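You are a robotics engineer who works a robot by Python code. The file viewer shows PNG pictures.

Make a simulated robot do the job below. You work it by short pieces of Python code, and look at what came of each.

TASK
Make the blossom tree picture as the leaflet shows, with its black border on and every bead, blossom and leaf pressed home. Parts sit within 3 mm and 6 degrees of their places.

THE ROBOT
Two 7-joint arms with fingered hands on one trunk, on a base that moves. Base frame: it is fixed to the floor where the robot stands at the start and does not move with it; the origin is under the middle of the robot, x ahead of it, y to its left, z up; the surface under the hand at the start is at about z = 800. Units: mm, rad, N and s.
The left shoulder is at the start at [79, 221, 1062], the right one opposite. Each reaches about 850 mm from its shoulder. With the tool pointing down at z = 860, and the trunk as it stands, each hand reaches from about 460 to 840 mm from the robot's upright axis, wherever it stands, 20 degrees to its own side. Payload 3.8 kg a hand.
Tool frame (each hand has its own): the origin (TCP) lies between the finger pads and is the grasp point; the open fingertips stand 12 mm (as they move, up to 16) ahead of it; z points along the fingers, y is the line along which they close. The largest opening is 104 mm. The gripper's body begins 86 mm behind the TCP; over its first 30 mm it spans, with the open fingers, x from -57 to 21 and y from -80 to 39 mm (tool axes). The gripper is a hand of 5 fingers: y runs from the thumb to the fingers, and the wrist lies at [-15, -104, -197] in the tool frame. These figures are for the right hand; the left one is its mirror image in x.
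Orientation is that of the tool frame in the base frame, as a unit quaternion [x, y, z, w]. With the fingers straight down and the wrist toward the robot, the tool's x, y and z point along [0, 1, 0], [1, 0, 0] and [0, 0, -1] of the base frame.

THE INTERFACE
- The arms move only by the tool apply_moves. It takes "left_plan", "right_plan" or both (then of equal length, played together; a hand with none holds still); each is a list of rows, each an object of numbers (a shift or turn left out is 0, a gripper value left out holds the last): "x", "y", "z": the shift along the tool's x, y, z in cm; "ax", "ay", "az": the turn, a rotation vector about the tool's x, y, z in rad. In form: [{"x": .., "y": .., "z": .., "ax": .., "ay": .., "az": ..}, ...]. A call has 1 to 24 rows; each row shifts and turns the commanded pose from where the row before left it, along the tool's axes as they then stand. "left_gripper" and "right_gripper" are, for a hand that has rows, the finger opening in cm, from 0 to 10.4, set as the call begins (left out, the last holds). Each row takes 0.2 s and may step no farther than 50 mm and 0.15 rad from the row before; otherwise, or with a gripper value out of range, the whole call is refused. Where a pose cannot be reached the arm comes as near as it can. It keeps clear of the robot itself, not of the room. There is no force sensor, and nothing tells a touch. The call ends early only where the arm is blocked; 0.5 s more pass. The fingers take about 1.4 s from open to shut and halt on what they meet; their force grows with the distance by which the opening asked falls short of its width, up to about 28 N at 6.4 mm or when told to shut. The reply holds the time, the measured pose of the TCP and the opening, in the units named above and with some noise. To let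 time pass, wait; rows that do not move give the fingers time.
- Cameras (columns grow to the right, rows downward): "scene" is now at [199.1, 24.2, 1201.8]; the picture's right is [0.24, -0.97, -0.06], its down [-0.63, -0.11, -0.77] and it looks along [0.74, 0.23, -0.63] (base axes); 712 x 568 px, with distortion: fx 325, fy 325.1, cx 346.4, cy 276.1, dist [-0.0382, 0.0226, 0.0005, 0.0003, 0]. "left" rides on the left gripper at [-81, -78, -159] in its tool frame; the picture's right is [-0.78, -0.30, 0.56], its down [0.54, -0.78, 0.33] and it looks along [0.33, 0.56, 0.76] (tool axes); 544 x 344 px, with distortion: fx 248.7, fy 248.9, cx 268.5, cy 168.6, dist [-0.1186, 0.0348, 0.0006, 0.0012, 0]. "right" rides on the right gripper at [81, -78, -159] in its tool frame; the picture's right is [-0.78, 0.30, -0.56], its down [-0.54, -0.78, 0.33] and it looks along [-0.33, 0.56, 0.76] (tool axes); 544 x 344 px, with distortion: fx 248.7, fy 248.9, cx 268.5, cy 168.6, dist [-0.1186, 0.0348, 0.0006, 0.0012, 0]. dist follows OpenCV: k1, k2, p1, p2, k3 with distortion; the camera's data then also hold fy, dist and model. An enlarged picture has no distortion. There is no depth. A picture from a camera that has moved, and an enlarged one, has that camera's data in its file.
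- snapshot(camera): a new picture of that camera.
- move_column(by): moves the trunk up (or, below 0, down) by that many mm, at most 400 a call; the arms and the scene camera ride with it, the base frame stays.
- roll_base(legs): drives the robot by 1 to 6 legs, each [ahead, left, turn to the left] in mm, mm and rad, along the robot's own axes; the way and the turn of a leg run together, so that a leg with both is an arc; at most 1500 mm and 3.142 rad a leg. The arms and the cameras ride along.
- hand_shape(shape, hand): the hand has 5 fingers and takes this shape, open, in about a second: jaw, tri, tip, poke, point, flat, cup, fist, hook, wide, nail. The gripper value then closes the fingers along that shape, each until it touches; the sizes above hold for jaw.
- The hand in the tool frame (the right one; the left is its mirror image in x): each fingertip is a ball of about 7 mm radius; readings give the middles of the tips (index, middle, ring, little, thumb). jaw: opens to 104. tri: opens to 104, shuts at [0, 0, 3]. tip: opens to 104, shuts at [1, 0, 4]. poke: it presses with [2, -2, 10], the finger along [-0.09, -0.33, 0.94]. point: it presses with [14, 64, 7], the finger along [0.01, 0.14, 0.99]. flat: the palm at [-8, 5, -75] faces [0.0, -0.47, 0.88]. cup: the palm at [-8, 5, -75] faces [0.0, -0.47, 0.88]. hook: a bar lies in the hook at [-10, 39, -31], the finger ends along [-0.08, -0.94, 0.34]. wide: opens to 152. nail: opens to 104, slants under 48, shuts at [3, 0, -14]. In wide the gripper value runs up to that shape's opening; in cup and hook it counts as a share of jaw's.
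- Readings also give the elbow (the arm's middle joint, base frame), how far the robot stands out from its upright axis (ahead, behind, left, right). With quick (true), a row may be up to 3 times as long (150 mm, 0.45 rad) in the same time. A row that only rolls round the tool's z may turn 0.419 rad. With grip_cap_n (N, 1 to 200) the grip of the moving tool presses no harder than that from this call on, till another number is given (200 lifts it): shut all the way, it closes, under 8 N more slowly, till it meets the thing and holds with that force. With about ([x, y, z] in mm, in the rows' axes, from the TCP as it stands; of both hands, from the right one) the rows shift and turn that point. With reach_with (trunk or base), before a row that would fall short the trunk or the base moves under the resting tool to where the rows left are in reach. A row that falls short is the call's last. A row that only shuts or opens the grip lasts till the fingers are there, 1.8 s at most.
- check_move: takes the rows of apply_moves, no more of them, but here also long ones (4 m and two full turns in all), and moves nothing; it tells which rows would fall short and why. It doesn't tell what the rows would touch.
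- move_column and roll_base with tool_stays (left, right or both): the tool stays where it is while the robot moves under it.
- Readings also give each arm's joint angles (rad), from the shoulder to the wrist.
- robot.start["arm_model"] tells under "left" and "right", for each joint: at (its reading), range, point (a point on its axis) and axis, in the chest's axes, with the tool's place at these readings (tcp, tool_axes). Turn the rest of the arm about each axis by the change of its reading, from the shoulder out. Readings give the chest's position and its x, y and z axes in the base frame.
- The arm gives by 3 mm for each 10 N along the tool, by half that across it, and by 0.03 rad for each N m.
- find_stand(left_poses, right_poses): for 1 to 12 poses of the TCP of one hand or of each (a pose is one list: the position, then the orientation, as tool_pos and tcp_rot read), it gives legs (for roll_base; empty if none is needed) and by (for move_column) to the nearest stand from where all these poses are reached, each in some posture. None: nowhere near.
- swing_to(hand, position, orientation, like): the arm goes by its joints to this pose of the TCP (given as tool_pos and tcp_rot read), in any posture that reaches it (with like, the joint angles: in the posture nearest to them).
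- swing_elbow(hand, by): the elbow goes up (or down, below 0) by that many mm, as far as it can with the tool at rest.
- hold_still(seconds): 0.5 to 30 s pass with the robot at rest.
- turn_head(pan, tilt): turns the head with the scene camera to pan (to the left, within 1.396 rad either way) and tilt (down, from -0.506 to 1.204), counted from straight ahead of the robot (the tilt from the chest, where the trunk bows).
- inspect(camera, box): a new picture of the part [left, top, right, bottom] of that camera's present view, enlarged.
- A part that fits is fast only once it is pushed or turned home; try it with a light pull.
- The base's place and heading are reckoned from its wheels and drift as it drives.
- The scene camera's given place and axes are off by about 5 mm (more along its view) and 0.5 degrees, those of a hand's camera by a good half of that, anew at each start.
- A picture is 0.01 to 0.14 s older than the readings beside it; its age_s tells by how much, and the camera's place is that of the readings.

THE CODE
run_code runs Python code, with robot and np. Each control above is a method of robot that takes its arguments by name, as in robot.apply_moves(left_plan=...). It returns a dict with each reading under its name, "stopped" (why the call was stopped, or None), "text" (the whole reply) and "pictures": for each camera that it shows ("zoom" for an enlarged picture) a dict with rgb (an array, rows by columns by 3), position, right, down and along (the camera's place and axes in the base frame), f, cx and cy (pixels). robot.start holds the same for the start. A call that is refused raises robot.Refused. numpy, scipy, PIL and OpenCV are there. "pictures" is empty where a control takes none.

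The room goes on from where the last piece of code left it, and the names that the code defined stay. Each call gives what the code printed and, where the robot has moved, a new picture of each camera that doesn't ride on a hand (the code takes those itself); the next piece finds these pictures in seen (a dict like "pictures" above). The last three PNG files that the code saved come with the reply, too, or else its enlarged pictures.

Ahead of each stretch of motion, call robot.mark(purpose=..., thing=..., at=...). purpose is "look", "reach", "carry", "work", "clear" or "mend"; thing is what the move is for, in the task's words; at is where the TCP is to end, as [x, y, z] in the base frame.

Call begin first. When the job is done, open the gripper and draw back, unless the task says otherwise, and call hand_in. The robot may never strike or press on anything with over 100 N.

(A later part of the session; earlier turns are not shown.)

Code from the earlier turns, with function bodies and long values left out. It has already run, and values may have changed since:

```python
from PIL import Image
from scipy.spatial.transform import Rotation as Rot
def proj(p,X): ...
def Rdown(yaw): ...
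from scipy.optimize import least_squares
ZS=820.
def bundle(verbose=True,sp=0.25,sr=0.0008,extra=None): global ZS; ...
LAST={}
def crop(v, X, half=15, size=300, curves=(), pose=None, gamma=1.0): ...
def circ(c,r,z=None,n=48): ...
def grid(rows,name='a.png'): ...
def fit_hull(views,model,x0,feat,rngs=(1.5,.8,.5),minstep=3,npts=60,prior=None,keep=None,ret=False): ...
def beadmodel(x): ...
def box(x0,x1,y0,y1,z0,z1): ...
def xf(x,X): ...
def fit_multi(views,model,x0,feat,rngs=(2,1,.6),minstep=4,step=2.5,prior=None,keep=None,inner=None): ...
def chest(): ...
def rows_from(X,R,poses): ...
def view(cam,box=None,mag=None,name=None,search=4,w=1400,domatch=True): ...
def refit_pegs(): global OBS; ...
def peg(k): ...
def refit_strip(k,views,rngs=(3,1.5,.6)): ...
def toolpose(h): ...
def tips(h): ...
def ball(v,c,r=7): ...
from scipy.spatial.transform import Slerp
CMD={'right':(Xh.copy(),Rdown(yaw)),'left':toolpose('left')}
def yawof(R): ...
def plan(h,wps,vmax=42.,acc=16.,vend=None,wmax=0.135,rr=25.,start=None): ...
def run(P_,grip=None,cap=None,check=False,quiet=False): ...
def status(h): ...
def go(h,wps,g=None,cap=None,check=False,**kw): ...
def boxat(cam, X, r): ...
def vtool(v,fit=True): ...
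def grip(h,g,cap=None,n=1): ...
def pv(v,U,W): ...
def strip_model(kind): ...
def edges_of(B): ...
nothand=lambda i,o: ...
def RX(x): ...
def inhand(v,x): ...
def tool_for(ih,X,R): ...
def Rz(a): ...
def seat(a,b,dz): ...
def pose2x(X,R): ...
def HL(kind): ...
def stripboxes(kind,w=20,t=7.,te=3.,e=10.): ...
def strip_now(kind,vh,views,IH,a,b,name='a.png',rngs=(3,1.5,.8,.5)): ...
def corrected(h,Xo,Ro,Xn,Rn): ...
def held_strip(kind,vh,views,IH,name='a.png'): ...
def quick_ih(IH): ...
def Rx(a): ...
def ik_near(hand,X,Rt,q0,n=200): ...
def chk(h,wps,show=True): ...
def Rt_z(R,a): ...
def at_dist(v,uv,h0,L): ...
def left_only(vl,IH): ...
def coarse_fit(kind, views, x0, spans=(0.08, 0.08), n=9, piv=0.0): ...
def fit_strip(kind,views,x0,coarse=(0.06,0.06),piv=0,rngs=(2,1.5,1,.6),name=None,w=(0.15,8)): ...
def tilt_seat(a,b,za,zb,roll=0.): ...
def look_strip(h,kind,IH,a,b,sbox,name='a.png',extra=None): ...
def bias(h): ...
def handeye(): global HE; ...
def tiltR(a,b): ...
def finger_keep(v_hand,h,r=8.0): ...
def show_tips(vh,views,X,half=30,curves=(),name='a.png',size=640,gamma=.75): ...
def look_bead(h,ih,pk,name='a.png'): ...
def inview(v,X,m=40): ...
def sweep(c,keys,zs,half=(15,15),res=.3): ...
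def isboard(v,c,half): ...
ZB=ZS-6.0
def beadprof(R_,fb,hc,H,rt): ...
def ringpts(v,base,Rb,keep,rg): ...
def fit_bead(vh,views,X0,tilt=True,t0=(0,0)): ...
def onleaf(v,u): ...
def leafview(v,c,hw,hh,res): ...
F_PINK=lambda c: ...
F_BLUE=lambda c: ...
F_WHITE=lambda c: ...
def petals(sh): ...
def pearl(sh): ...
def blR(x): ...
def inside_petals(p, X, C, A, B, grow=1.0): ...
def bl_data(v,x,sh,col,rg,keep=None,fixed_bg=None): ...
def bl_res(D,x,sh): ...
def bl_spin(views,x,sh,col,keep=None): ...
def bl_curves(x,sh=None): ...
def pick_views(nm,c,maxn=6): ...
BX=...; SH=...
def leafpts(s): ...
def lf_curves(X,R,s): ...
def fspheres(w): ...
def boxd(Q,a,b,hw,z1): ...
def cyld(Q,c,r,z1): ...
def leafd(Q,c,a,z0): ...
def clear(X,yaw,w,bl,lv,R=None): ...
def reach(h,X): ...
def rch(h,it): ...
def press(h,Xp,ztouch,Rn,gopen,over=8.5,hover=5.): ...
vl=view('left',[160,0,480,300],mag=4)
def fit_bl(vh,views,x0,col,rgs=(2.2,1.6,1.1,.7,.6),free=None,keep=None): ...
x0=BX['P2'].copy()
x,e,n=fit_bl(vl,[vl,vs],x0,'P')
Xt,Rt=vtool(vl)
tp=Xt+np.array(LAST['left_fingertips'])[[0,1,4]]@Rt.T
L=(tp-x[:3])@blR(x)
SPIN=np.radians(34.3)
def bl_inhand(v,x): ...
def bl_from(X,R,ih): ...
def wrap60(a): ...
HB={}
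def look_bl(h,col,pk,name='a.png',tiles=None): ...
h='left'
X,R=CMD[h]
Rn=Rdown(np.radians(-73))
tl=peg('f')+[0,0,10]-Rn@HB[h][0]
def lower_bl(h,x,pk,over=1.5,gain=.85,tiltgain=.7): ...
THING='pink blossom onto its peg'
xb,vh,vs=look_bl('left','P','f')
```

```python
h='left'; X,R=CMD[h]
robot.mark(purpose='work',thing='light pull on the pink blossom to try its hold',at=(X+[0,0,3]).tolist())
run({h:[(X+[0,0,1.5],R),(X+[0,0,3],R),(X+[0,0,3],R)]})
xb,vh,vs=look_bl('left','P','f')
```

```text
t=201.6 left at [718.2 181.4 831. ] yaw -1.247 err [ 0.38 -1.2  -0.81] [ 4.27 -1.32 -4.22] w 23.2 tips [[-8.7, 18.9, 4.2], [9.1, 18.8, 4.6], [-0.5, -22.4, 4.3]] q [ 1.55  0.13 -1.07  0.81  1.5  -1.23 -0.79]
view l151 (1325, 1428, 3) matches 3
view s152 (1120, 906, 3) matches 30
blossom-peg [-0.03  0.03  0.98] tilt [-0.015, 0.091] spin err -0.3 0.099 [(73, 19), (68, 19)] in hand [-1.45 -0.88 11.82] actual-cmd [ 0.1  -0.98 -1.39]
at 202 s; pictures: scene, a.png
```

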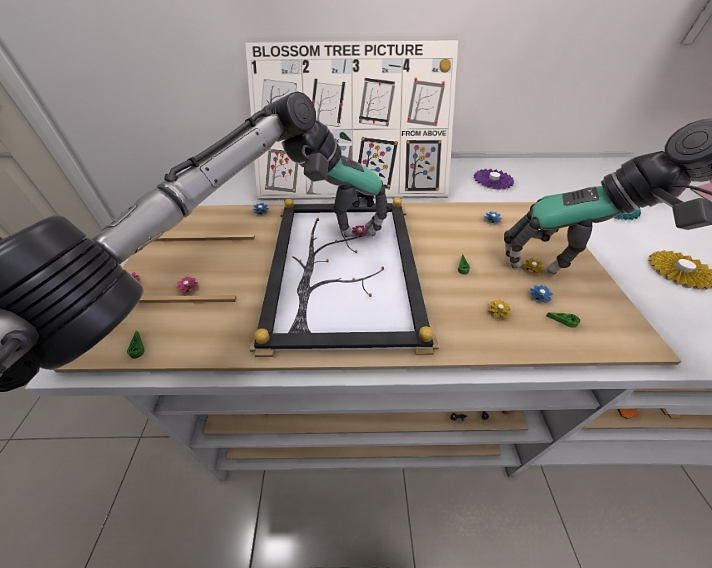

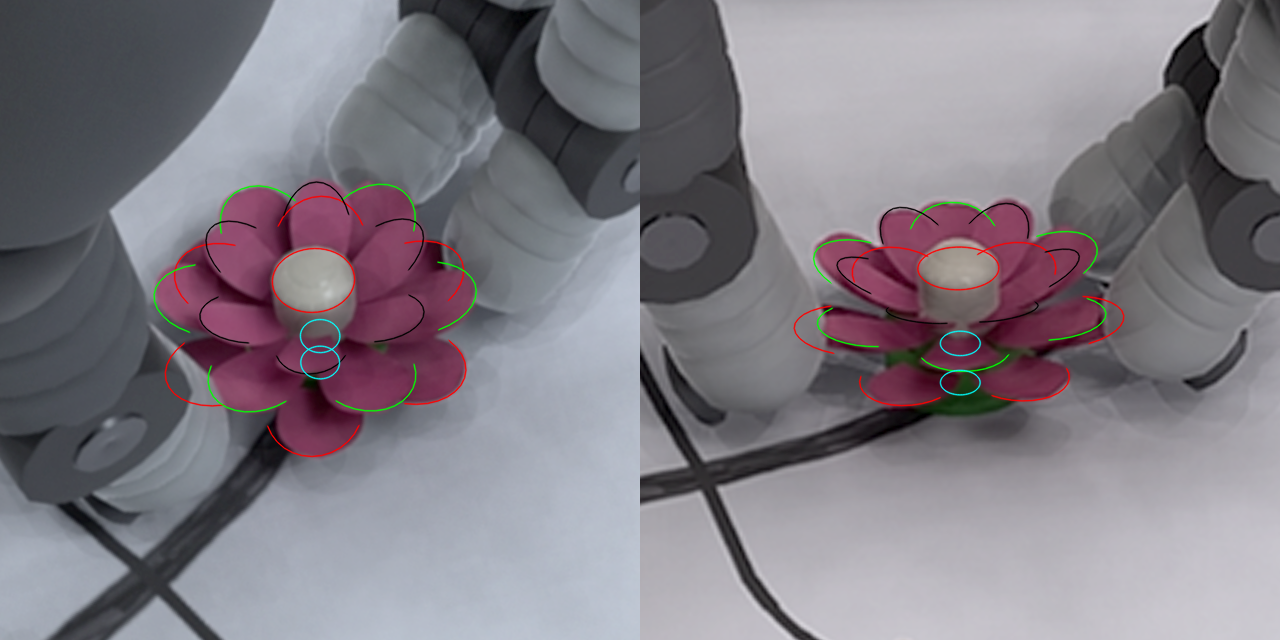

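```python
def press(h,Xp,ztouch,Rn,gopen,over=8.5,hover=5.,up=(1.5,2.5)):
    X,R=CMD[h]; Xh=np.r_[(Xp-Rn@[0,-.3,0])[:2],ztouch+hover]
    Rm=Slerp([0,1],Rot.from_matrix([R,Rn]))(.3).as_matrix()
    robot.mark(purpose='work',thing=THING,at=(Xh-[0,0,hover+over]).tolist())
    run({h:[(X+[0,0,up[0]],R),(X+[0,0,up[1]],R),(np.r_[X[:2]*.8+Xh[:2]*.2,X[2]*.4+Xh[2]*.6],Rm),(Xh,Rn)]},{h:gopen},quiet=True)
    n0=3 if gopen<26 else 4
    run({h:[(Xh,Rn)]*n0+[(Xh-[0,0,z],Rn) for z in np.r_[np.linspace(0,hover+over,5)[1:],hover+over]]},{h:0})
h='left'; THING='press the pink blossom home'
press(h,peg('f'),ZS+25,CMD[h][1],35,up=(-1,0))
vh=view(h,[160,0,480,300],mag=4); vs=view('scene',[270,150,420,335]); bundle(False)
x0=np.r_[peg('f'),0,0,SPIN]
grid([[crop(v,peg('f')+[0,0,9],28,640,bl_curves(x0),gamma=.75)[0] for v in (vh,vs)]],'a.png'); print(vtool(vh)[0]-CMD[h][0],vtool(vh)[0]-peg('f'))
```

```text
t=206.4 left at [716.5 180.3 841.9] yaw -1.245 err [ 0.11 -1.44  7.79] [-4.61 -8.87 -2.25] w 0.0 tips [[-9.4, 3.2, 3.1], [8.4, 2.9, 3.0], [0.2, 2.7, 0.5]] q [ 1.55  0.14 -1.06  0.83  1.5  -1.24 -0.77]
view l153 (1325, 1428, 3) matches 3
view s154 (1120, 906, 3) matches 28
[-0.39 -2.13  8.38] [-0.32 -2.43 24.86]
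at 206 s; pictures: scene, a.png
```

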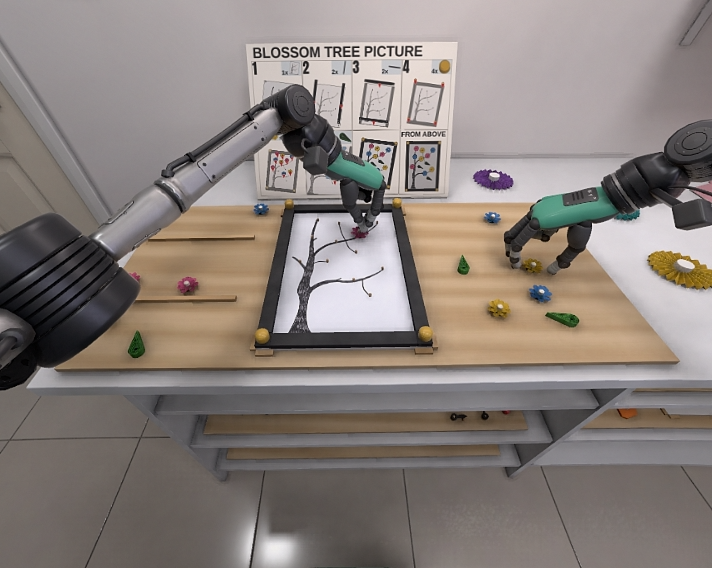

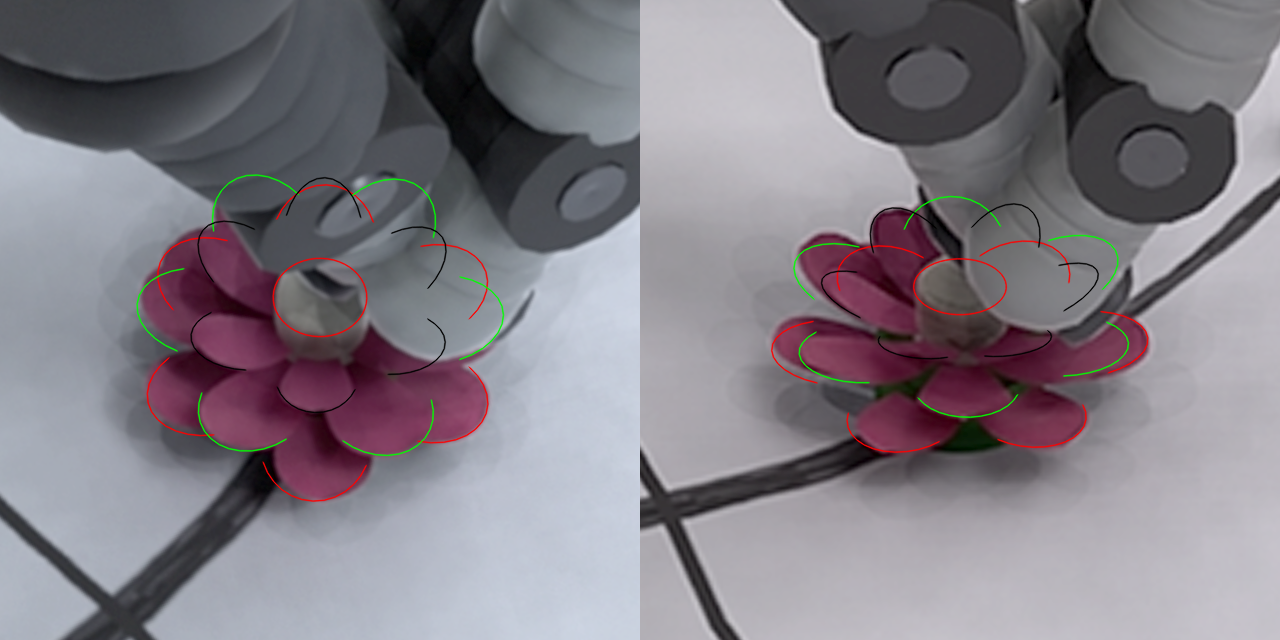

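```python
h='left'; X,R=CMD[h]; Xg=peg('f')+[0,0,12.6]-R@[-.6,-.2,0]; Xu=np.r_[Xg[:2],ZS+29]
robot.mark(purpose='work',thing='light pull on the pressed pink blossom to try its hold',at=Xg.tolist())
run({h:[(Xu,R)]*4+[(Xg+[0,0,z],R) for z in (10,4,0)]},{h:37},quiet=True)
run({h:[(Xg,R)]*4+[(Xg+[0,0,z],R) for z in (1.5,3.5,3.5)]},{h:27})
HB[h]=(np.array([-.6,-.2,14.]),HB[h][1]); Xt=CMD[h][0]; HB[h]=(R.T@(peg('f')+[0,0,.5]-Xt+[0,0,1]),R.T@Rz(SPIN))
xb,vh,vs=look_bl('left','P','f')
```

```text
t=210.5 left at [717.7 181.8 832.7] yaw -1.247 err [ 0.75 -0.24 -1.03] [ 3.95  0.65 -4.22] w 28.3 tips [[-9.5, 20.5, 4.5], [9.4, 20.6, 3.7], [0.2, -23.3, 2.5]] q [ 1.55  0.13 -1.05  0.82  1.48 -1.24 -0.78]
view l155 (1325, 1428, 3) matches 2
view s156 (1120, 906, 3) matches 29
blossom-peg [ 0.34 -0.15 -0.18] tilt [0.003, 0.005] spin err 0.3 0.101 [(76, 18), (74, 18)] in hand [-0.81 -1.01 15.76] actual-cmd [ 0.8  -0.98 -0.54]
at 210 s; pictures: scene, a.png
```

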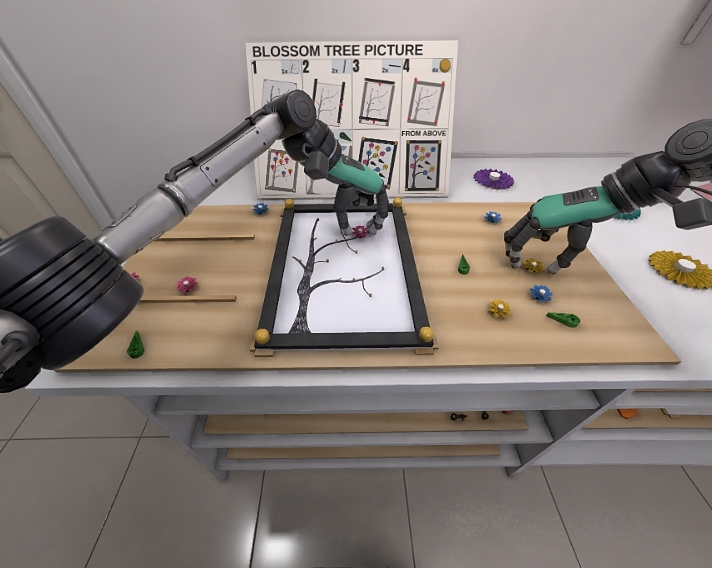

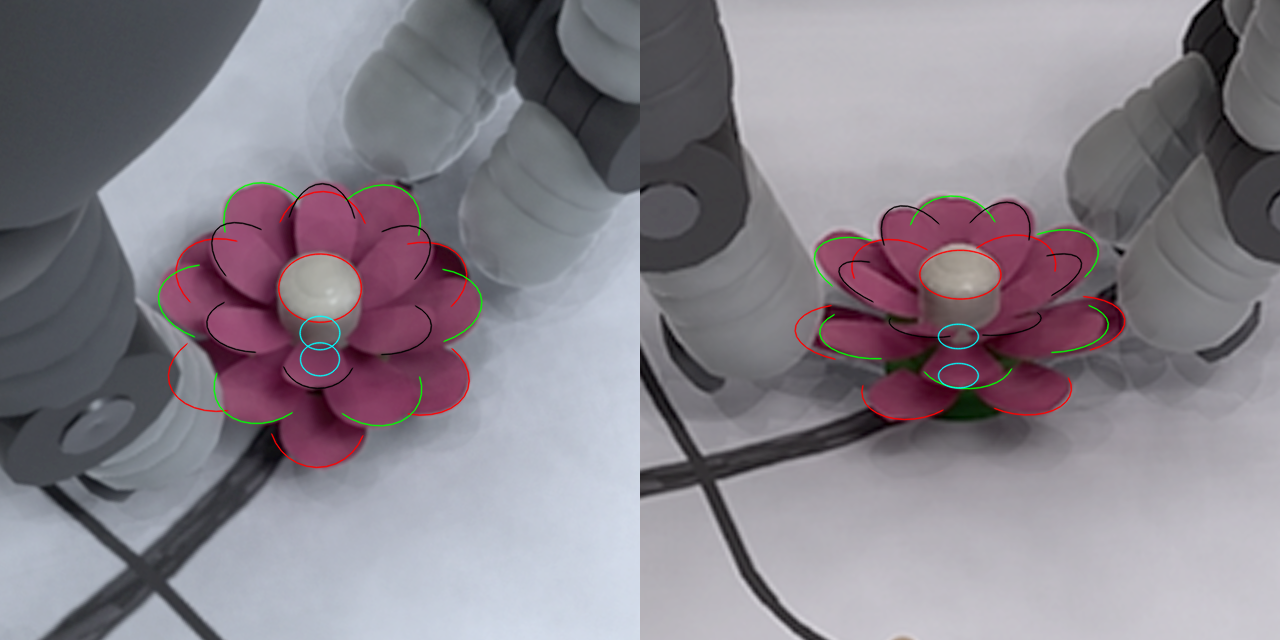

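```python
GZ=12.9
def pickpose(nm,yawdeg):
    R=Rdown(np.radians(yawdeg)); return BX[nm][:3]+[0,0,GZ]-R@[0,-.4,0],R
def pickyaw(nm,placedeg,near):
    y=placedeg-(34.3-np.degrees(BX[nm][5])); return y+60*round((near-y)/60)
def reach_plan(h,X1,R1,hold=0,zup=880,zin=868):
    X,R=CMD[h]; return [(X,R)]*hold+plan(h,[(np.r_[X[:2],zup],R),(np.r_[X1[:2],zin],R1),(X1,R1)],acc=16,vend=6,rr=20)
def carry_plan(h,nm,pk,placedeg,hold=5,dz=10.5):
    X,R=CMD[h]; HB[h]=(np.array([-.6 if h=='left' else .3,-.7,12.3]),R.T@Rz(BX[nm][5])); Rn=Rdown(np.radians(placedeg)); t=peg(pk)+[0,0,dz]-Rn@HB[h][0]
    return [(X,R)]*hold+plan(h,[(np.r_[X[:2],868],R),(np.r_[t[:2],868],Rn),(t,Rn)],acc=14,vend=5,rr=18)
def check_pick(h,nm,name='b.png'):
    vh=view(h,[160,0,480,300] if h=='left' else [64,0,384,300],mag=3); bundle(False); Xt,Rt=vtool(vh); keep=finger_keep(vh,h)
    y,e,n=fit_hull([vh],lambda y:pearl(SH)+[y[0],y[1],ZB],BX[nm][:2],F_WHITE,rngs=(2.5,1.5,.8),keep=lambda v,X,n:X[:,2]>ZB+11,npts=40)
    print(nm,'seen-known',y-BX[nm][:2],'in hand',Rt.T@(np.r_[y,ZB]-Xt))
    Image.fromarray(crop(vh,BX[nm][:3]+[0,0,9],40,420,bl_curves(BX[nm]),gamma=.8)[0]).save(name)
py=pickyaw('P3',-68,-85); print(py)
pl=reach_plan('left',*pickpose('P3',py),hold=2); pr=carry_plan('right','Y2','e',80); print(len(pl),len(pr))
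robot.mark(purpose='carry',thing='yellow blossom to its peg, while the left hand reaches for a pink one',at=pr[-1][0].tolist())
run({'left':pl,'right':pr},{'left':39,'right':27},check=True)
xb,vh,vs=look_bl('right','Y','e'); check_pick('left','P3')
```

```text
-85.43635174153891
16 18
t=215.0 left at [578.3 550.  824.3] yaw -1.489 err [-0.38  0.08 -0.34] [-0.08  2.    2.39] w 38.4 tips [[-8.8, 26.3, 3.9], [9.4, 27.5, 4.4], [-0.4, -28.2, 3.0]] q [ 1.25  1.   -0.82  1.22  1.85 -1.62 -1.41]
t=215.0 right at [695.1 223.4 839.3] yaw 1.393 err [ 0.39 -0.81 -1.11] [-3.46  6.33 -3.71] w 25.5 tips [[8.6, 20.3, 4.2], [-8.2, 19.9, 3.3], [-0.5, -20.9, 3.3]] q [ 1.5   0.21 -1.02  0.99  1.45 -1.27 -0.71]
view r157 (1330, 1433, 3) matches 17
view s158 (1120, 906, 3) matches 30
blossom-peg [1.17 1.27 7.88] tilt [0.004, 0.021] spin err -0.1 0.095 [(64, 19), (65, 19)] in hand [ 0.2   0.99 13.66] actual-cmd [ 0.87 -0.38 -1.22]
view l159 (994, 1065, 3) matches 21
P3 seen-known [ 0.22 -0.18] in hand [-0.46 -0.22 11.95]
at 215 s; pictures: scene, a.png, b.png
```

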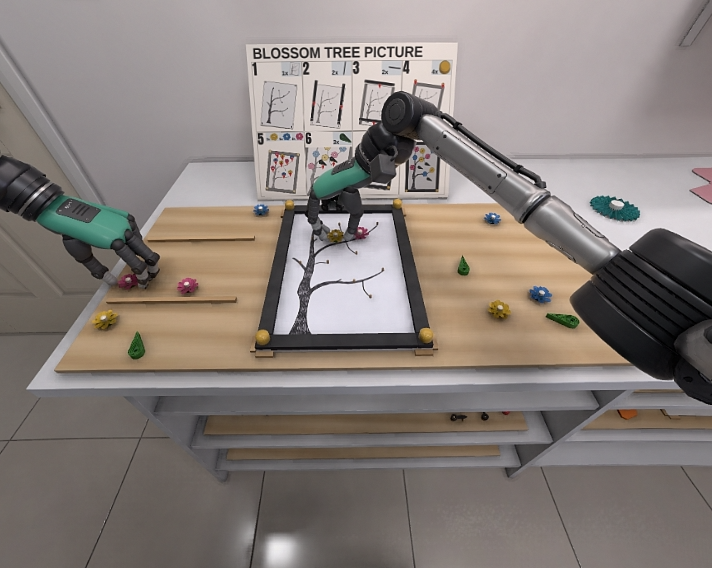

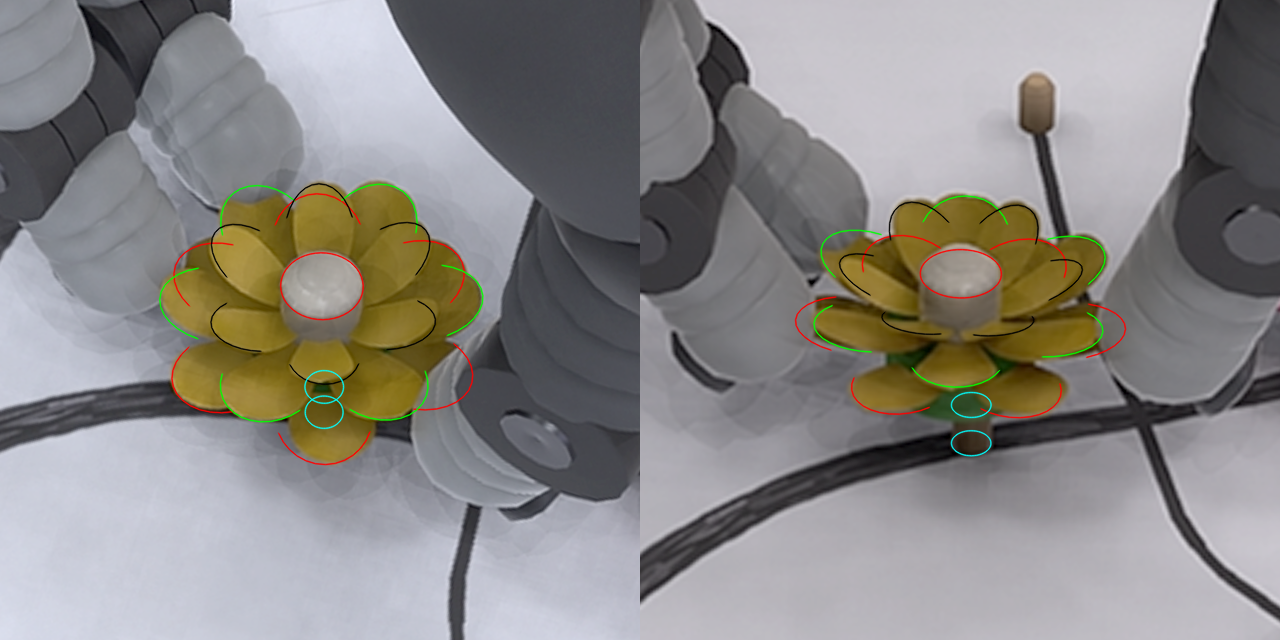

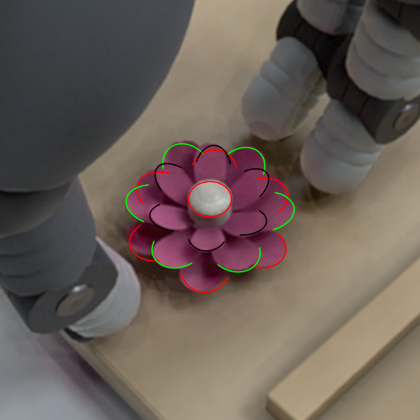

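```python
def press(h,Xp,ztouch,Rn,gopen,over=8.5,hover=5.,up=(1.,2.),off=(0,2.,0)):
    X,R=CMD[h]; Xh=np.r_[(Xp-Rn@np.array(off,float))[:2],ztouch+hover]
    Rm=Slerp([0,1],Rot.from_matrix([R,Rn]))(.3).as_matrix()
    robot.mark(purpose='work',thing=THING,at=(Xh-[0,0,hover+over]).tolist())
    run({h:[(X+[0,0,up[0]],R),(X+[0,0,up[1]],R),(np.r_[X[:2]*.8+Xh[:2]*.2,X[2]*.4+Xh[2]*.6],Rm),(Xh,Rn)]},{h:gopen},quiet=True)
    n0=3 if gopen<26 else 4
    run({h:[(Xh,Rn)]*n0+[(Xh-[0,0,z],Rn) for z in np.r_[np.linspace(0,hover+over,5)[1:],hover+over]]},{h:0})
    X,_=toolpose(h); print('   pressed at',X-Xp,'force about %.0f N'%((X[2]-CMD[h][0][2])/.3))
def seated(x,pk): 
    d=x[:3]-peg(pk); return np.linalg.norm(d[:2])<1.6 and d[2]<1.3 and np.linalg.norm(x[3:5])<.1
COLN={'P':'pink','Y':'yellow','B':'blue'}
def finish_bl(h,x,col,pk,gopen=35):
    global THING
    THING=COLN[col]+' blossom onto its peg'; lower_bl(h,x,pk); x2,vh,vs=look_bl(h,col,pk,'c.png')
    if not seated(x2,pk): print('NOT SEATED'); return False
    THING='press the %s blossom home'%COLN[col]; press(h,peg(pk),ZS+25,Rdown(yawof(CMD[h][1])),gopen); return True
ok=finish_bl('right',xb,'Y','e')
if ok:
    py=pickyaw('B2',50,40); print(py)
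    pr=reach_plan('right',*pickpose('B2',py)); pl=carry_plan('left','P3','a',-68); print(len(pl),len(pr))
    robot.mark(purpose='carry',thing='pink blossom to its peg, while the right hand reaches for a blue one',at=pl[-1][0].tolist())
    run({'left':pl,'right':pr},{'left':27,'right':39},check=True)
    xb,vh,vs=look_bl('left','P','a'); check_pick('right','B2')
```

```text
t=216.5 right at [694.9 223.  830.9] yaw 1.393 err [ 1.19 -0.12 -0.14] [-3.46  6.33 -3.71] w 25.6 tips [[8.6, 20.3, 4.2], [-8.2, 19.9, 3.3], [0.0, -21.9, 2.5]] q [ 1.48  0.22 -1.02  0.99  1.45 -1.26 -0.71]
view r160 (1330, 1433, 3) matches 18
view s161 (1120, 906, 3) matches 28
blossom-peg [0.07 0.18 0.94] tilt [-0.048, -0.022] spin err -2.5 0.102 [(71, 18), (67, 19)] in hand [-0.09  0.21 12.51] actual-cmd [0.6  0.45 0.07]
t=220.9 right at [691.7 223.1 841.7] yaw 1.393 err [-2.25  1.53  7.55] [ 6.15  1.47 -3.71] w 0.0 tips [[8.6, -0.2, 1.7], [-10.3, 3.9, 2.2], [-0.2, 3.5, 0.2]] q [ 1.49  0.22 -1.01  1.    1.45 -1.28 -0.7 ]
   pressed at [-2.59 -0.44 24.05] force about 25 N
39.878954275305404
18 12
t=225.1 left at [758.5 263.4 839.3] yaw -1.189 err [-1.02 -0.8  -1.15] [ 0.    0.   -1.73] w 24.4 tips [[-8.6, 20.2, 4.4], [9.2, 20.3, 3.8], [-0.3, -21.0, 2.5]] q [ 1.65  0.08 -0.96  0.43  1.5  -1.3  -1.04]
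t=225.1 right at [787.5 -75.  825.1] yaw 0.697 err [1.36 0.74 0.46] [-0.12  4.47  1.16] w 38.8 tips [[8.5, 26.4, 4.0], [-9.1, 26.5, 3.7], [-0.5, -28.2, 2.8]] q [ 1.44  0.64 -0.89  0.92  1.37 -1.16 -0.54]
view l162 (1325, 1428, 3) matches 8
view s163 (1120, 906, 3) matches 29
blossom-peg [-0.52 -1.41  8.98] tilt [0.037, 0.044] spin err 0.8 0.117 [(59, 18), (68, 16)] in hand [-0.56  0.48 13.32] actual-cmd [-0.99 -0.37 -0.47]
view r164 (997, 1069, 3) matches 4
B2 seen-known [ 1.08 -0.76] in hand [-0.23 -1.54 12.5 ]
at 225 s; pictures: scene, c.png, a.png, b.png
```

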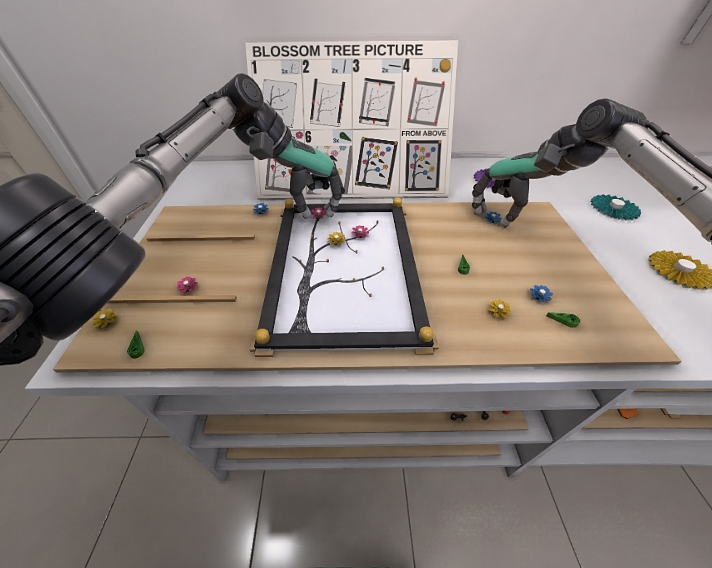

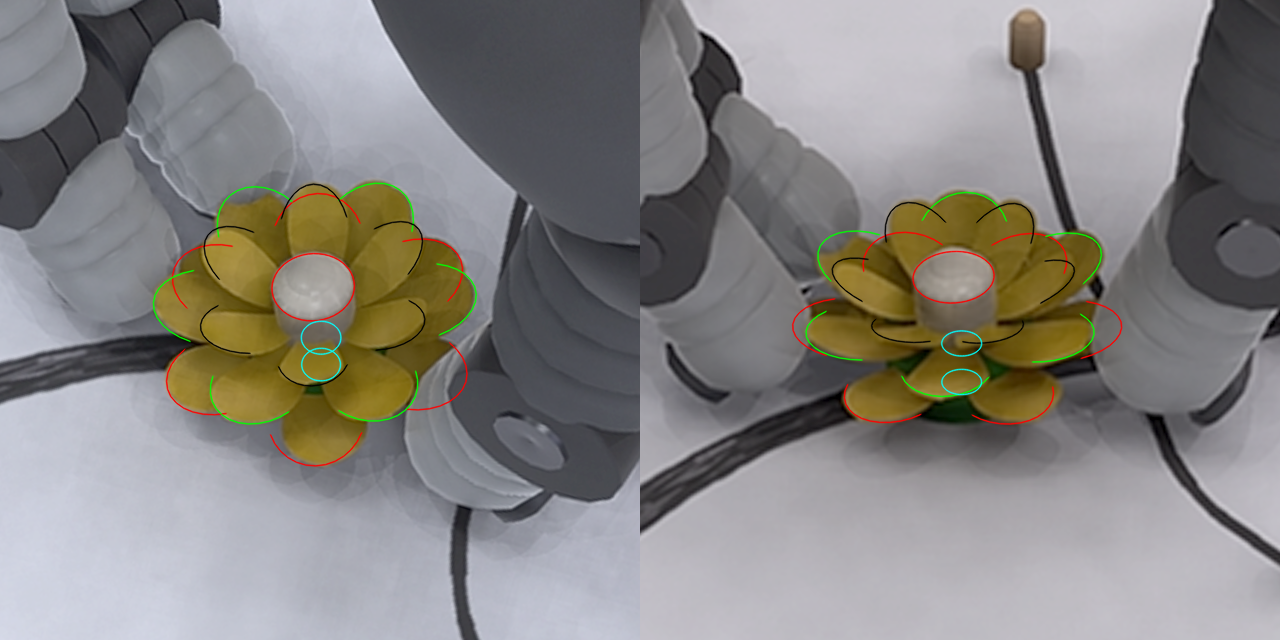

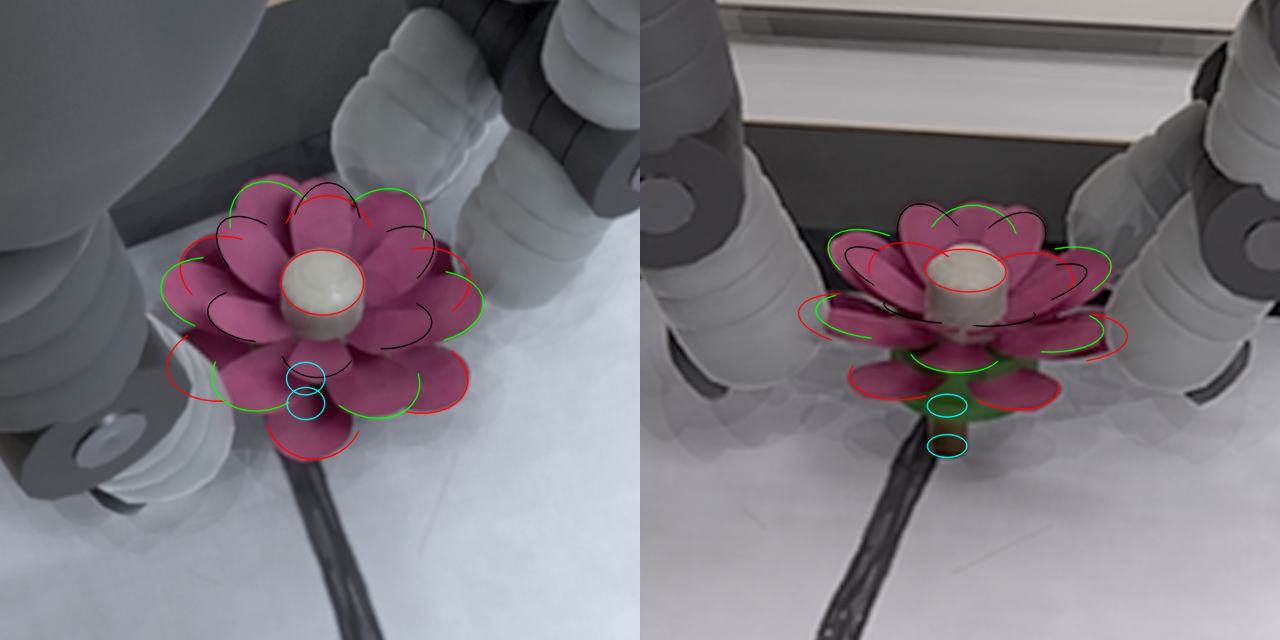

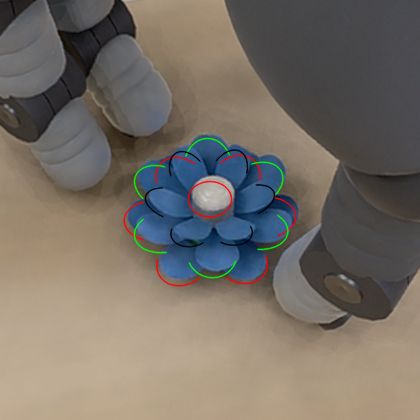

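```python
PLACED={'f':'P','e':'Y'}
def verify(views,which=None,name=None):
    ims=[]
    for pk in which or PLACED:
        x0=np.r_[peg(pk),0,0,SPIN]; vv=[v for v in views if inview(v,x0[:3]+[0,0,8],70)]
        x=x0.copy()
        for rg in (1.5,1.,.6):
            D=[bl_data(v,x,SH,PLACED[pk],rg) for v in vv]
            s=least_squares(lambda q:np.r_[bl_res(D,q,SH),(q-x0)*[1.5,1.5,.03,.3,.3,.1]],x,loss='cauchy',f_scale=rg*.25); x=s.x
        print('  placed',pk,(x[:3]-peg(pk)),'tilt',x[3:5].round(3).tolist(),'spin err %.1f'%np.degrees(wrap60(x[5]-SPIN)),round(float(np.median(np.abs(s.fun))),3))
        ims.append(crop(vv[0],x0[:3]+[0,0,8],22,400,bl_curves(x0),gamma=.75)[0])
    if name: grid([ims[i:i+3] for i in range(0,len(ims),3)],name)
verify([vs])
ok=finish_bl('left',xb,'P','a',gopen=33)
if ok:
    PLACED['a']='P'
    py=pickyaw('Y3',-55,-64); print(py)
    pl=reach_plan('left',*pickpose('Y3',py)); pr=carry_plan('right','B2','c',50); print(len(pl),len(pr))
    robot.mark(purpose='carry',thing='blue blossom to its peg, while the left hand reaches for a yellow one',at=pr[-1][0].tolist())
    run({'left':pl,'right':pr},{'left':39,'right':27},check=True)
    xb,vh,vs=look_bl('right','B','c'); check_pick('left','Y3'); verify([vs])
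```

```text
placed f [ 0.01 -0.02  0.18] tilt [0.012, -0.006] spin err 0.6 0.091
  placed e [ 0.01 -0.1   0.18] tilt [0.005, -0.007] spin err -5.0 0.113
t=226.6 left at [758.9 264.9 830. ] yaw -1.189 err [-0.65 -0.85  0.03] [-0.86  1.1  -1.76] w 24.3 tips [[-8.6, 20.2, 4.4], [9.2, 20.3, 3.8], [-0.3, -21.0, 2.5]] q [ 1.59  0.13 -0.94  0.53  1.5  -1.26 -1.03]
view l165 (1325, 1428, 3) matches 10
view s166 (1120, 906, 3) matches 29
blossom-peg [ 0.1  -0.46  0.14] tilt [-0.021, 0.003] spin err 0.5 0.101 [(70, 18), (58, 19)] in hand [-1.33  0.21 11.88] actual-cmd [ 0.04 -0.57 -0.28]
t=231.8 left at [760.4 263.5 842.7] yaw -1.187 err [ 2.45 -2.99  8.54] [-2.78 -6.65  0.57] w 0.1 tips [[-6.4, -0.2, 3.1], [10.3, 1.1, 3.7], [1.5, -1.0, 0.9]] q [ 1.64  0.08 -0.94  0.43  1.49 -1.3  -1.05]
   pressed at [ 1.71 -1.13 25.04] force about 28 N
-64.10258976991162
14 16
t=235.4 left at [502.7 543.  824.5] yaw -1.119 err [ 0.46 -1.03 -0.14] [ 1.5   2.4  -0.35] w 39.9 tips [[-9.1, 26.5, 4.1], [9.4, 26.8, 3.3], [0.2, -27.7, 2.8]] q [ 0.95  1.47 -0.77  1.77  2.04 -1.16 -1.05]
t=235.4 right at [757.1 149.6 839.6] yaw 0.870 err [ 0.45 -0.58 -0.86] [-1.2   2.56 -2.32] w 27.1 tips [[8.9, 20.4, 4.2], [-8.8, 20.7, 4.2], [-0.9, -21.7, 3.0]] q [ 1.49  0.34 -1.02  1.04  1.23 -1.15 -0.26]
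view r167 (1330, 1433, 3) matches 13
view s168 (1120, 906, 3) matches 29
blossom-peg [3.01 0.34 8.59] tilt [-0.029, 0.003] spin err 4.6 0.082 [(72, 19), (62, 18)] in hand [-1.45  0.96 13.19] actual-cmd [ 0.66  0.22 -1.03]
view l169 (994, 1065, 3) matches 17
Y3 seen-known [ 0.73 -0.75] in hand [-0.22 -0.69 11.21]
  placed f [0.01 0.01 0.11] tilt [0.01, -0.002] spin err 0.4 0.096
  placed e [ 0.01 -0.08  0.12] tilt [0.002, -0.008] spin err -5.2 0.095
  placed a [ 0.01 -0.27  0.83] tilt [-0.009, -0.049] spin err 2.3 0.102
at 235 s; pictures: scene, c.png, a.png, b.png
```

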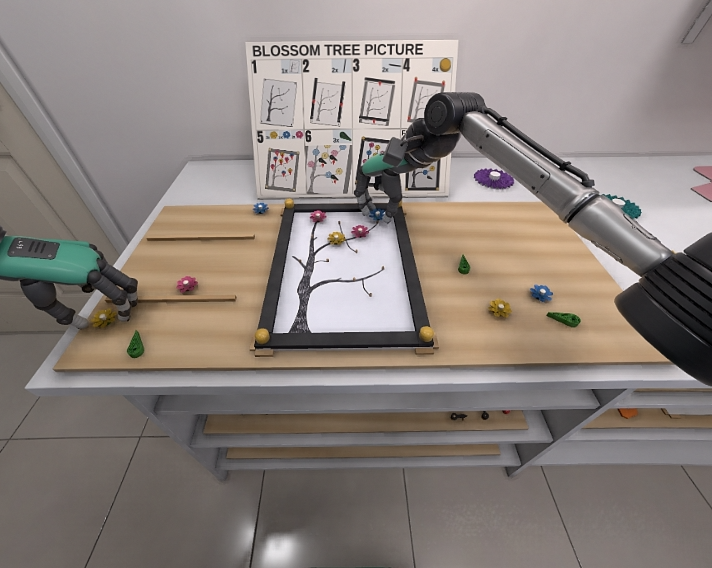

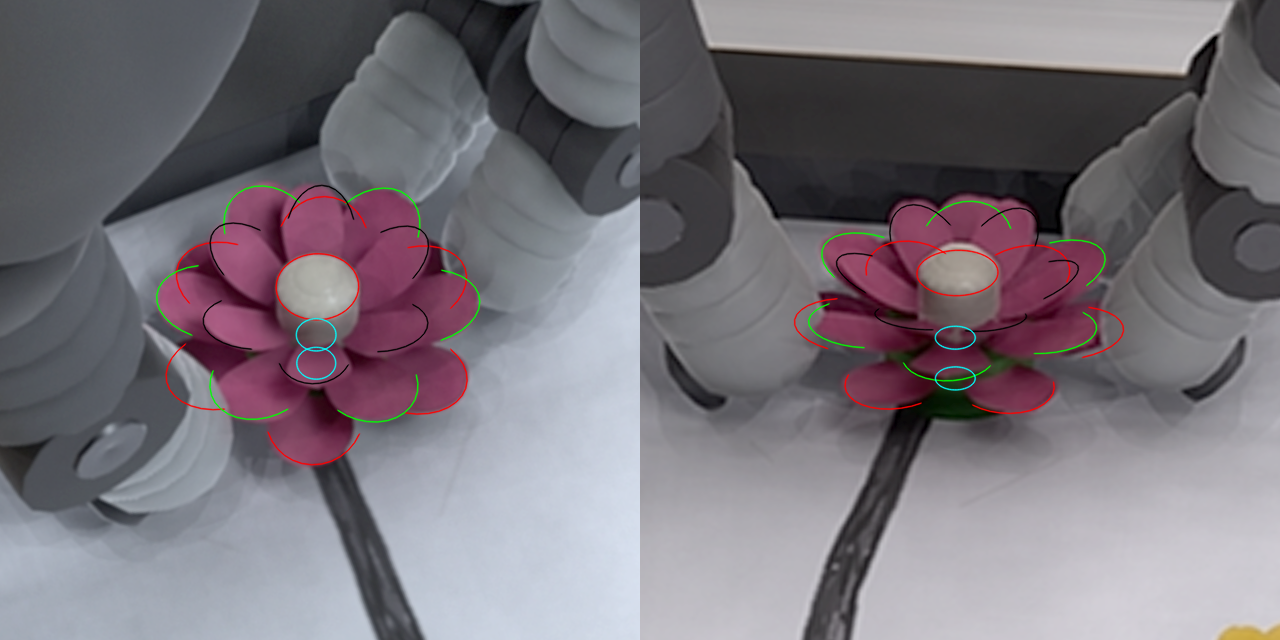

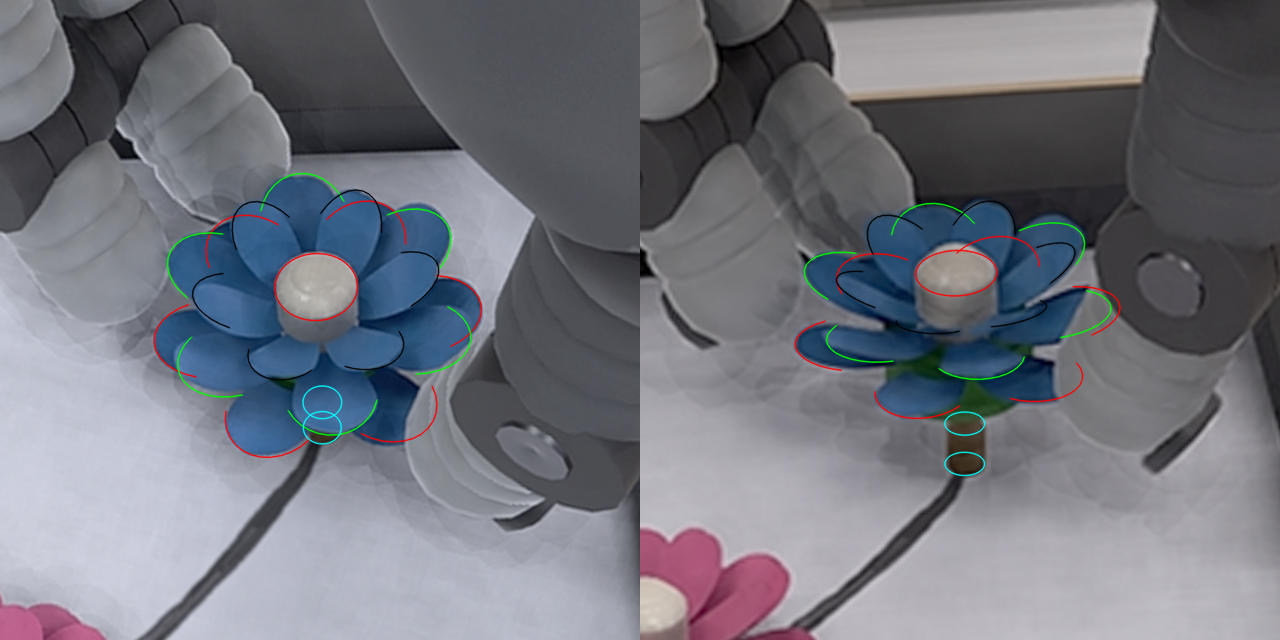

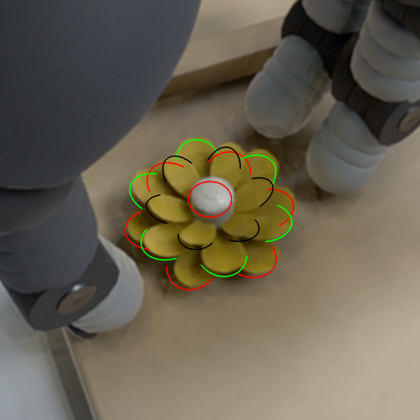

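```python
vr=view('right',[40,0,330,260],mag=6); bundle(False)
verify([vs,vr]); verify([vr])
ims=[[crop(v,peg(k)+[0,0,8],22,500,bl_curves(np.r_[peg(k),0,0,SPIN]),gamma=.7)[0] for k in 'aef'] for v in (vs,vr)]
grid(ims,'a.png')
```

```text
view r170 (1742, 1944, 3) matches 9
  placed f [0.04 0.   0.09] tilt [0.008, 0.005] spin err -0.3 0.086
  placed e [-0.02 -0.03  0.16] tilt [0.003, -0.004] spin err -4.8 0.09
  placed a [ 0.04 -0.1   0.15] tilt [0.002, -0.011] spin err 3.0 0.105
  placed f [0.02 0.   0.11] tilt [0.009, 0.007] spin err -0.6 0.067
  placed e [-0.04  0.04  0.04] tilt [0.002, 0.002] spin err -4.6 0.071
  placed a [ 0.14 -0.01 -0.01] tilt [0.002, -0.014] spin err 3.5 0.12
at 235 s; pictures: a.png
```

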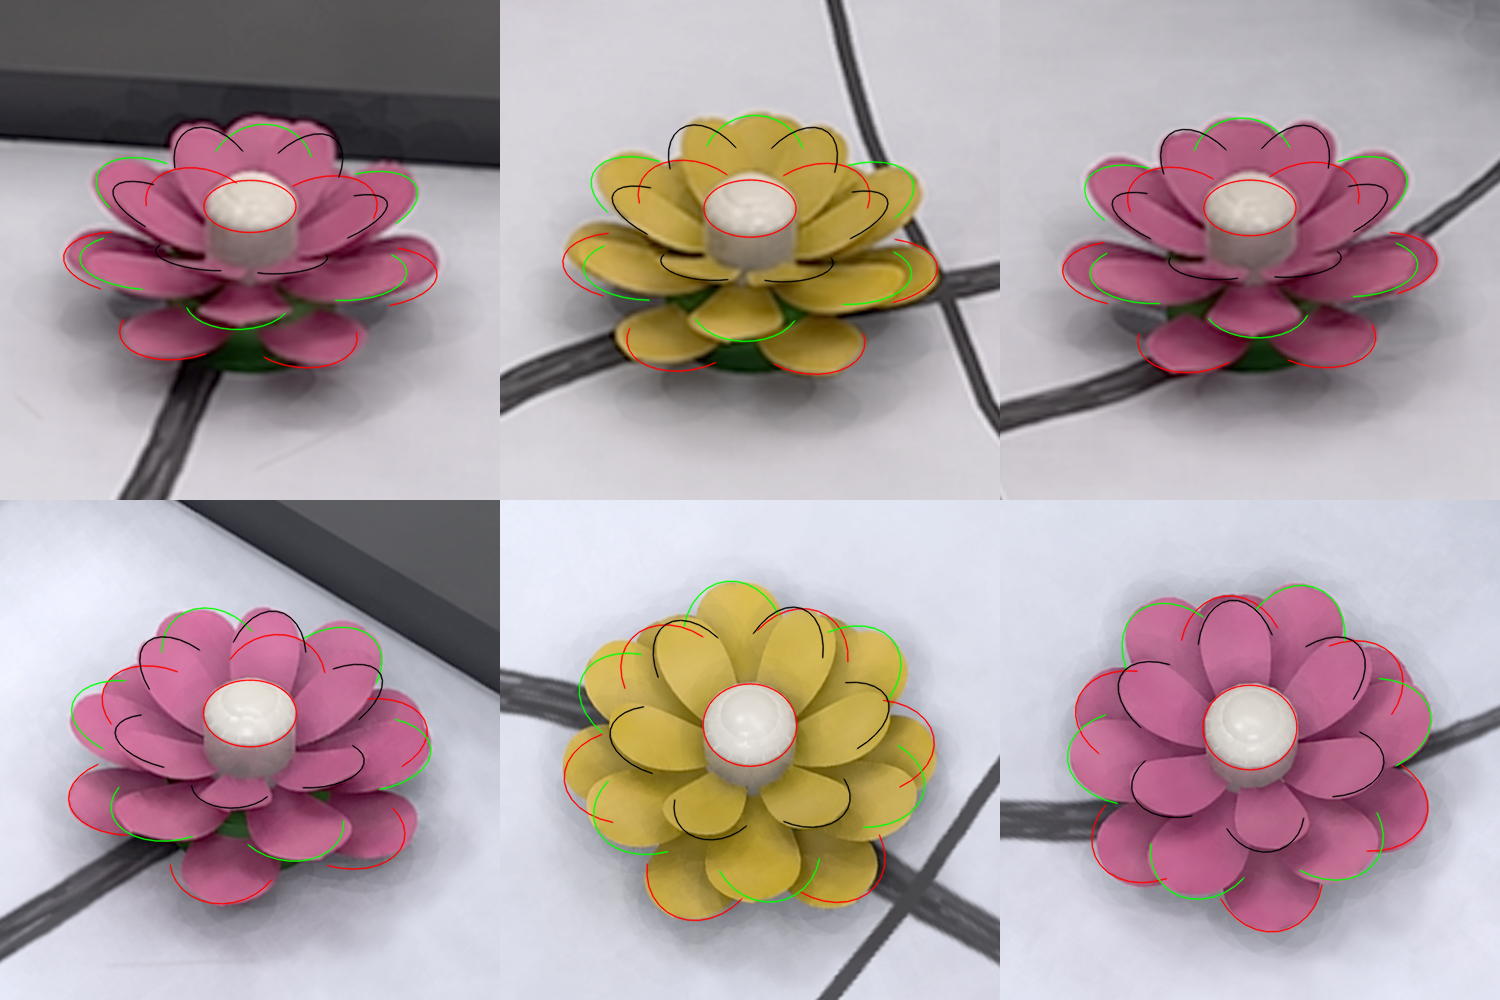

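```python
ok=finish_bl('right',xb,'B','c',gopen=34)
if ok:
    PLACED['c']='B'
    py=pickyaw('B1',50,65); print(py)
    pr=reach_plan('right',*pickpose('B1',py)); pl=carry_plan('left','Y3','b',-55); print(len(pl),len(pr))
    robot.mark(purpose='carry',thing='yellow blossom to its peg, while the right hand reaches for a blue one',at=pl[-1][0].tolist())
    run({'left':pl,'right':pr},{'left':27,'right':39},check=True)
    xb,vh,vs=look_bl('left','Y','b'); check_pick('right','B1'); verify([vs],'cf')
```

```text
t=236.9 right at [755.5 151.2 829.8] yaw 0.789 err [ 1.39  1.12 -0.57] [-2.18  5.22 -2.35] w 27.1 tips [[8.9, 20.4, 4.2], [-8.8, 20.7, 4.2], [-0.9, -21.7, 3.0]] q [ 1.48  0.36 -1.06  1.09  1.19 -1.11 -0.13]
view r171 (1330, 1433, 3) matches 11
view s172 (1120, 906, 3) matches 29
blossom-peg [-0.14 -0.29  1.92] tilt [-0.239, 0.075] spin err -2.2 0.097 [(80, 18), (70, 18)] in hand [-1.25 -0.58 10.46] actual-cmd [ 1.29  0.77 -0.33]
NOT SEATED
at 237 s; pictures: scene, c.png
```

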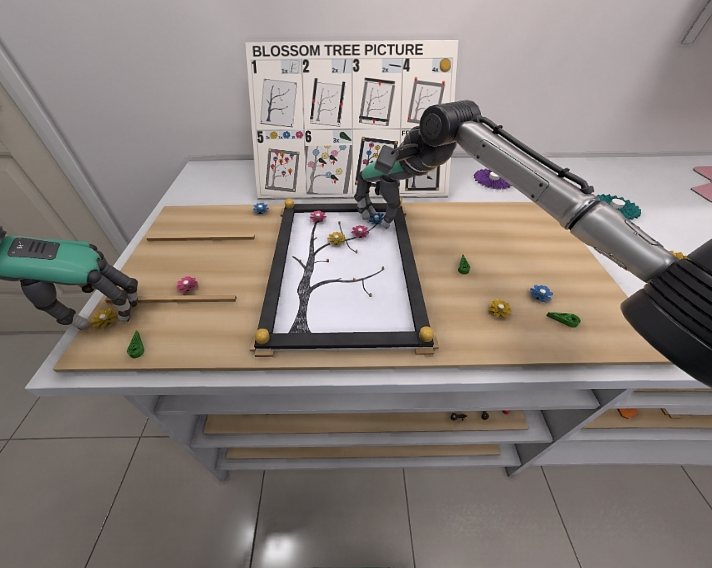

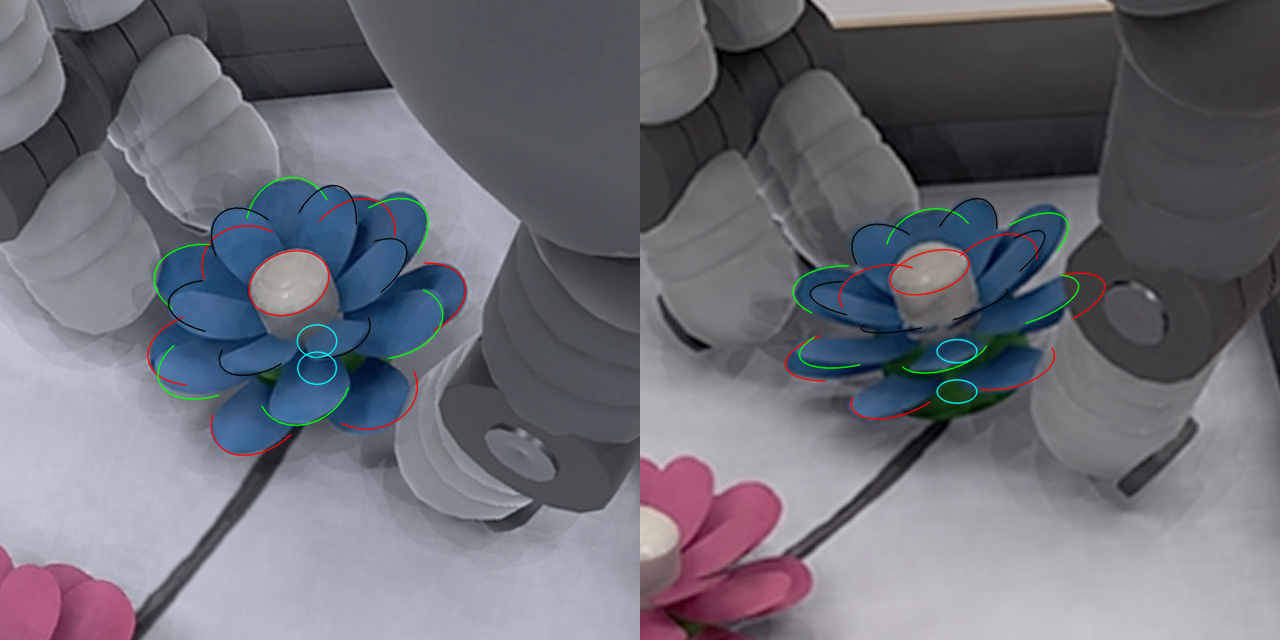

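```python
h='right'; X,R=CMD[h]; Rn=Rdown(yawof(R)); Xh=np.r_[(peg('c')-Rn@[0,2.,0])[:2],ZS+30]
robot.mark(purpose='work',thing='let the blue blossom settle and press it home',at=(Xh-[0,0,13.5]).tolist())
run({h:[(X,R),(X+[0,0,.5],R),(X+[0,0,2],R),(np.r_[X[:2],X[2]*.4+Xh[2]*.6],R),(Xh,Rn)]},{h:37})
HB[h]=(Rn.T@(peg('c')+[0,0,.5]-Xh),Rn.T@Rz(SPIN-.03))
xb,vh,vs=look_bl(h,'B','c')
```

```text
t=238.8 right at [755.6 148.1 847.1] yaw 0.789 err [ 1.04 -0.31 -0.56] [-2.18  5.22 -2.35] w 35.7 tips [[9.6, 26.7, 4.2], [-9.0, 25.9, 4.1], [-1.3, -26.8, 3.6]] q [ 1.5   0.37 -1.05  1.1   1.2  -1.14 -0.12]
view r173 (1330, 1433, 3) matches 13
view s174 (1120, 906, 3) matches 28
blossom-peg [-0.19 -0.15 -0.03] tilt [0.01, 0.015] spin err -3.8 0.081 [(82, 19), (75, 19)] in hand [-0.24  1.5  29.36] actual-cmd [ 0.15  0.33 -0.71]
at 239 s; pictures: scene, a.png
```

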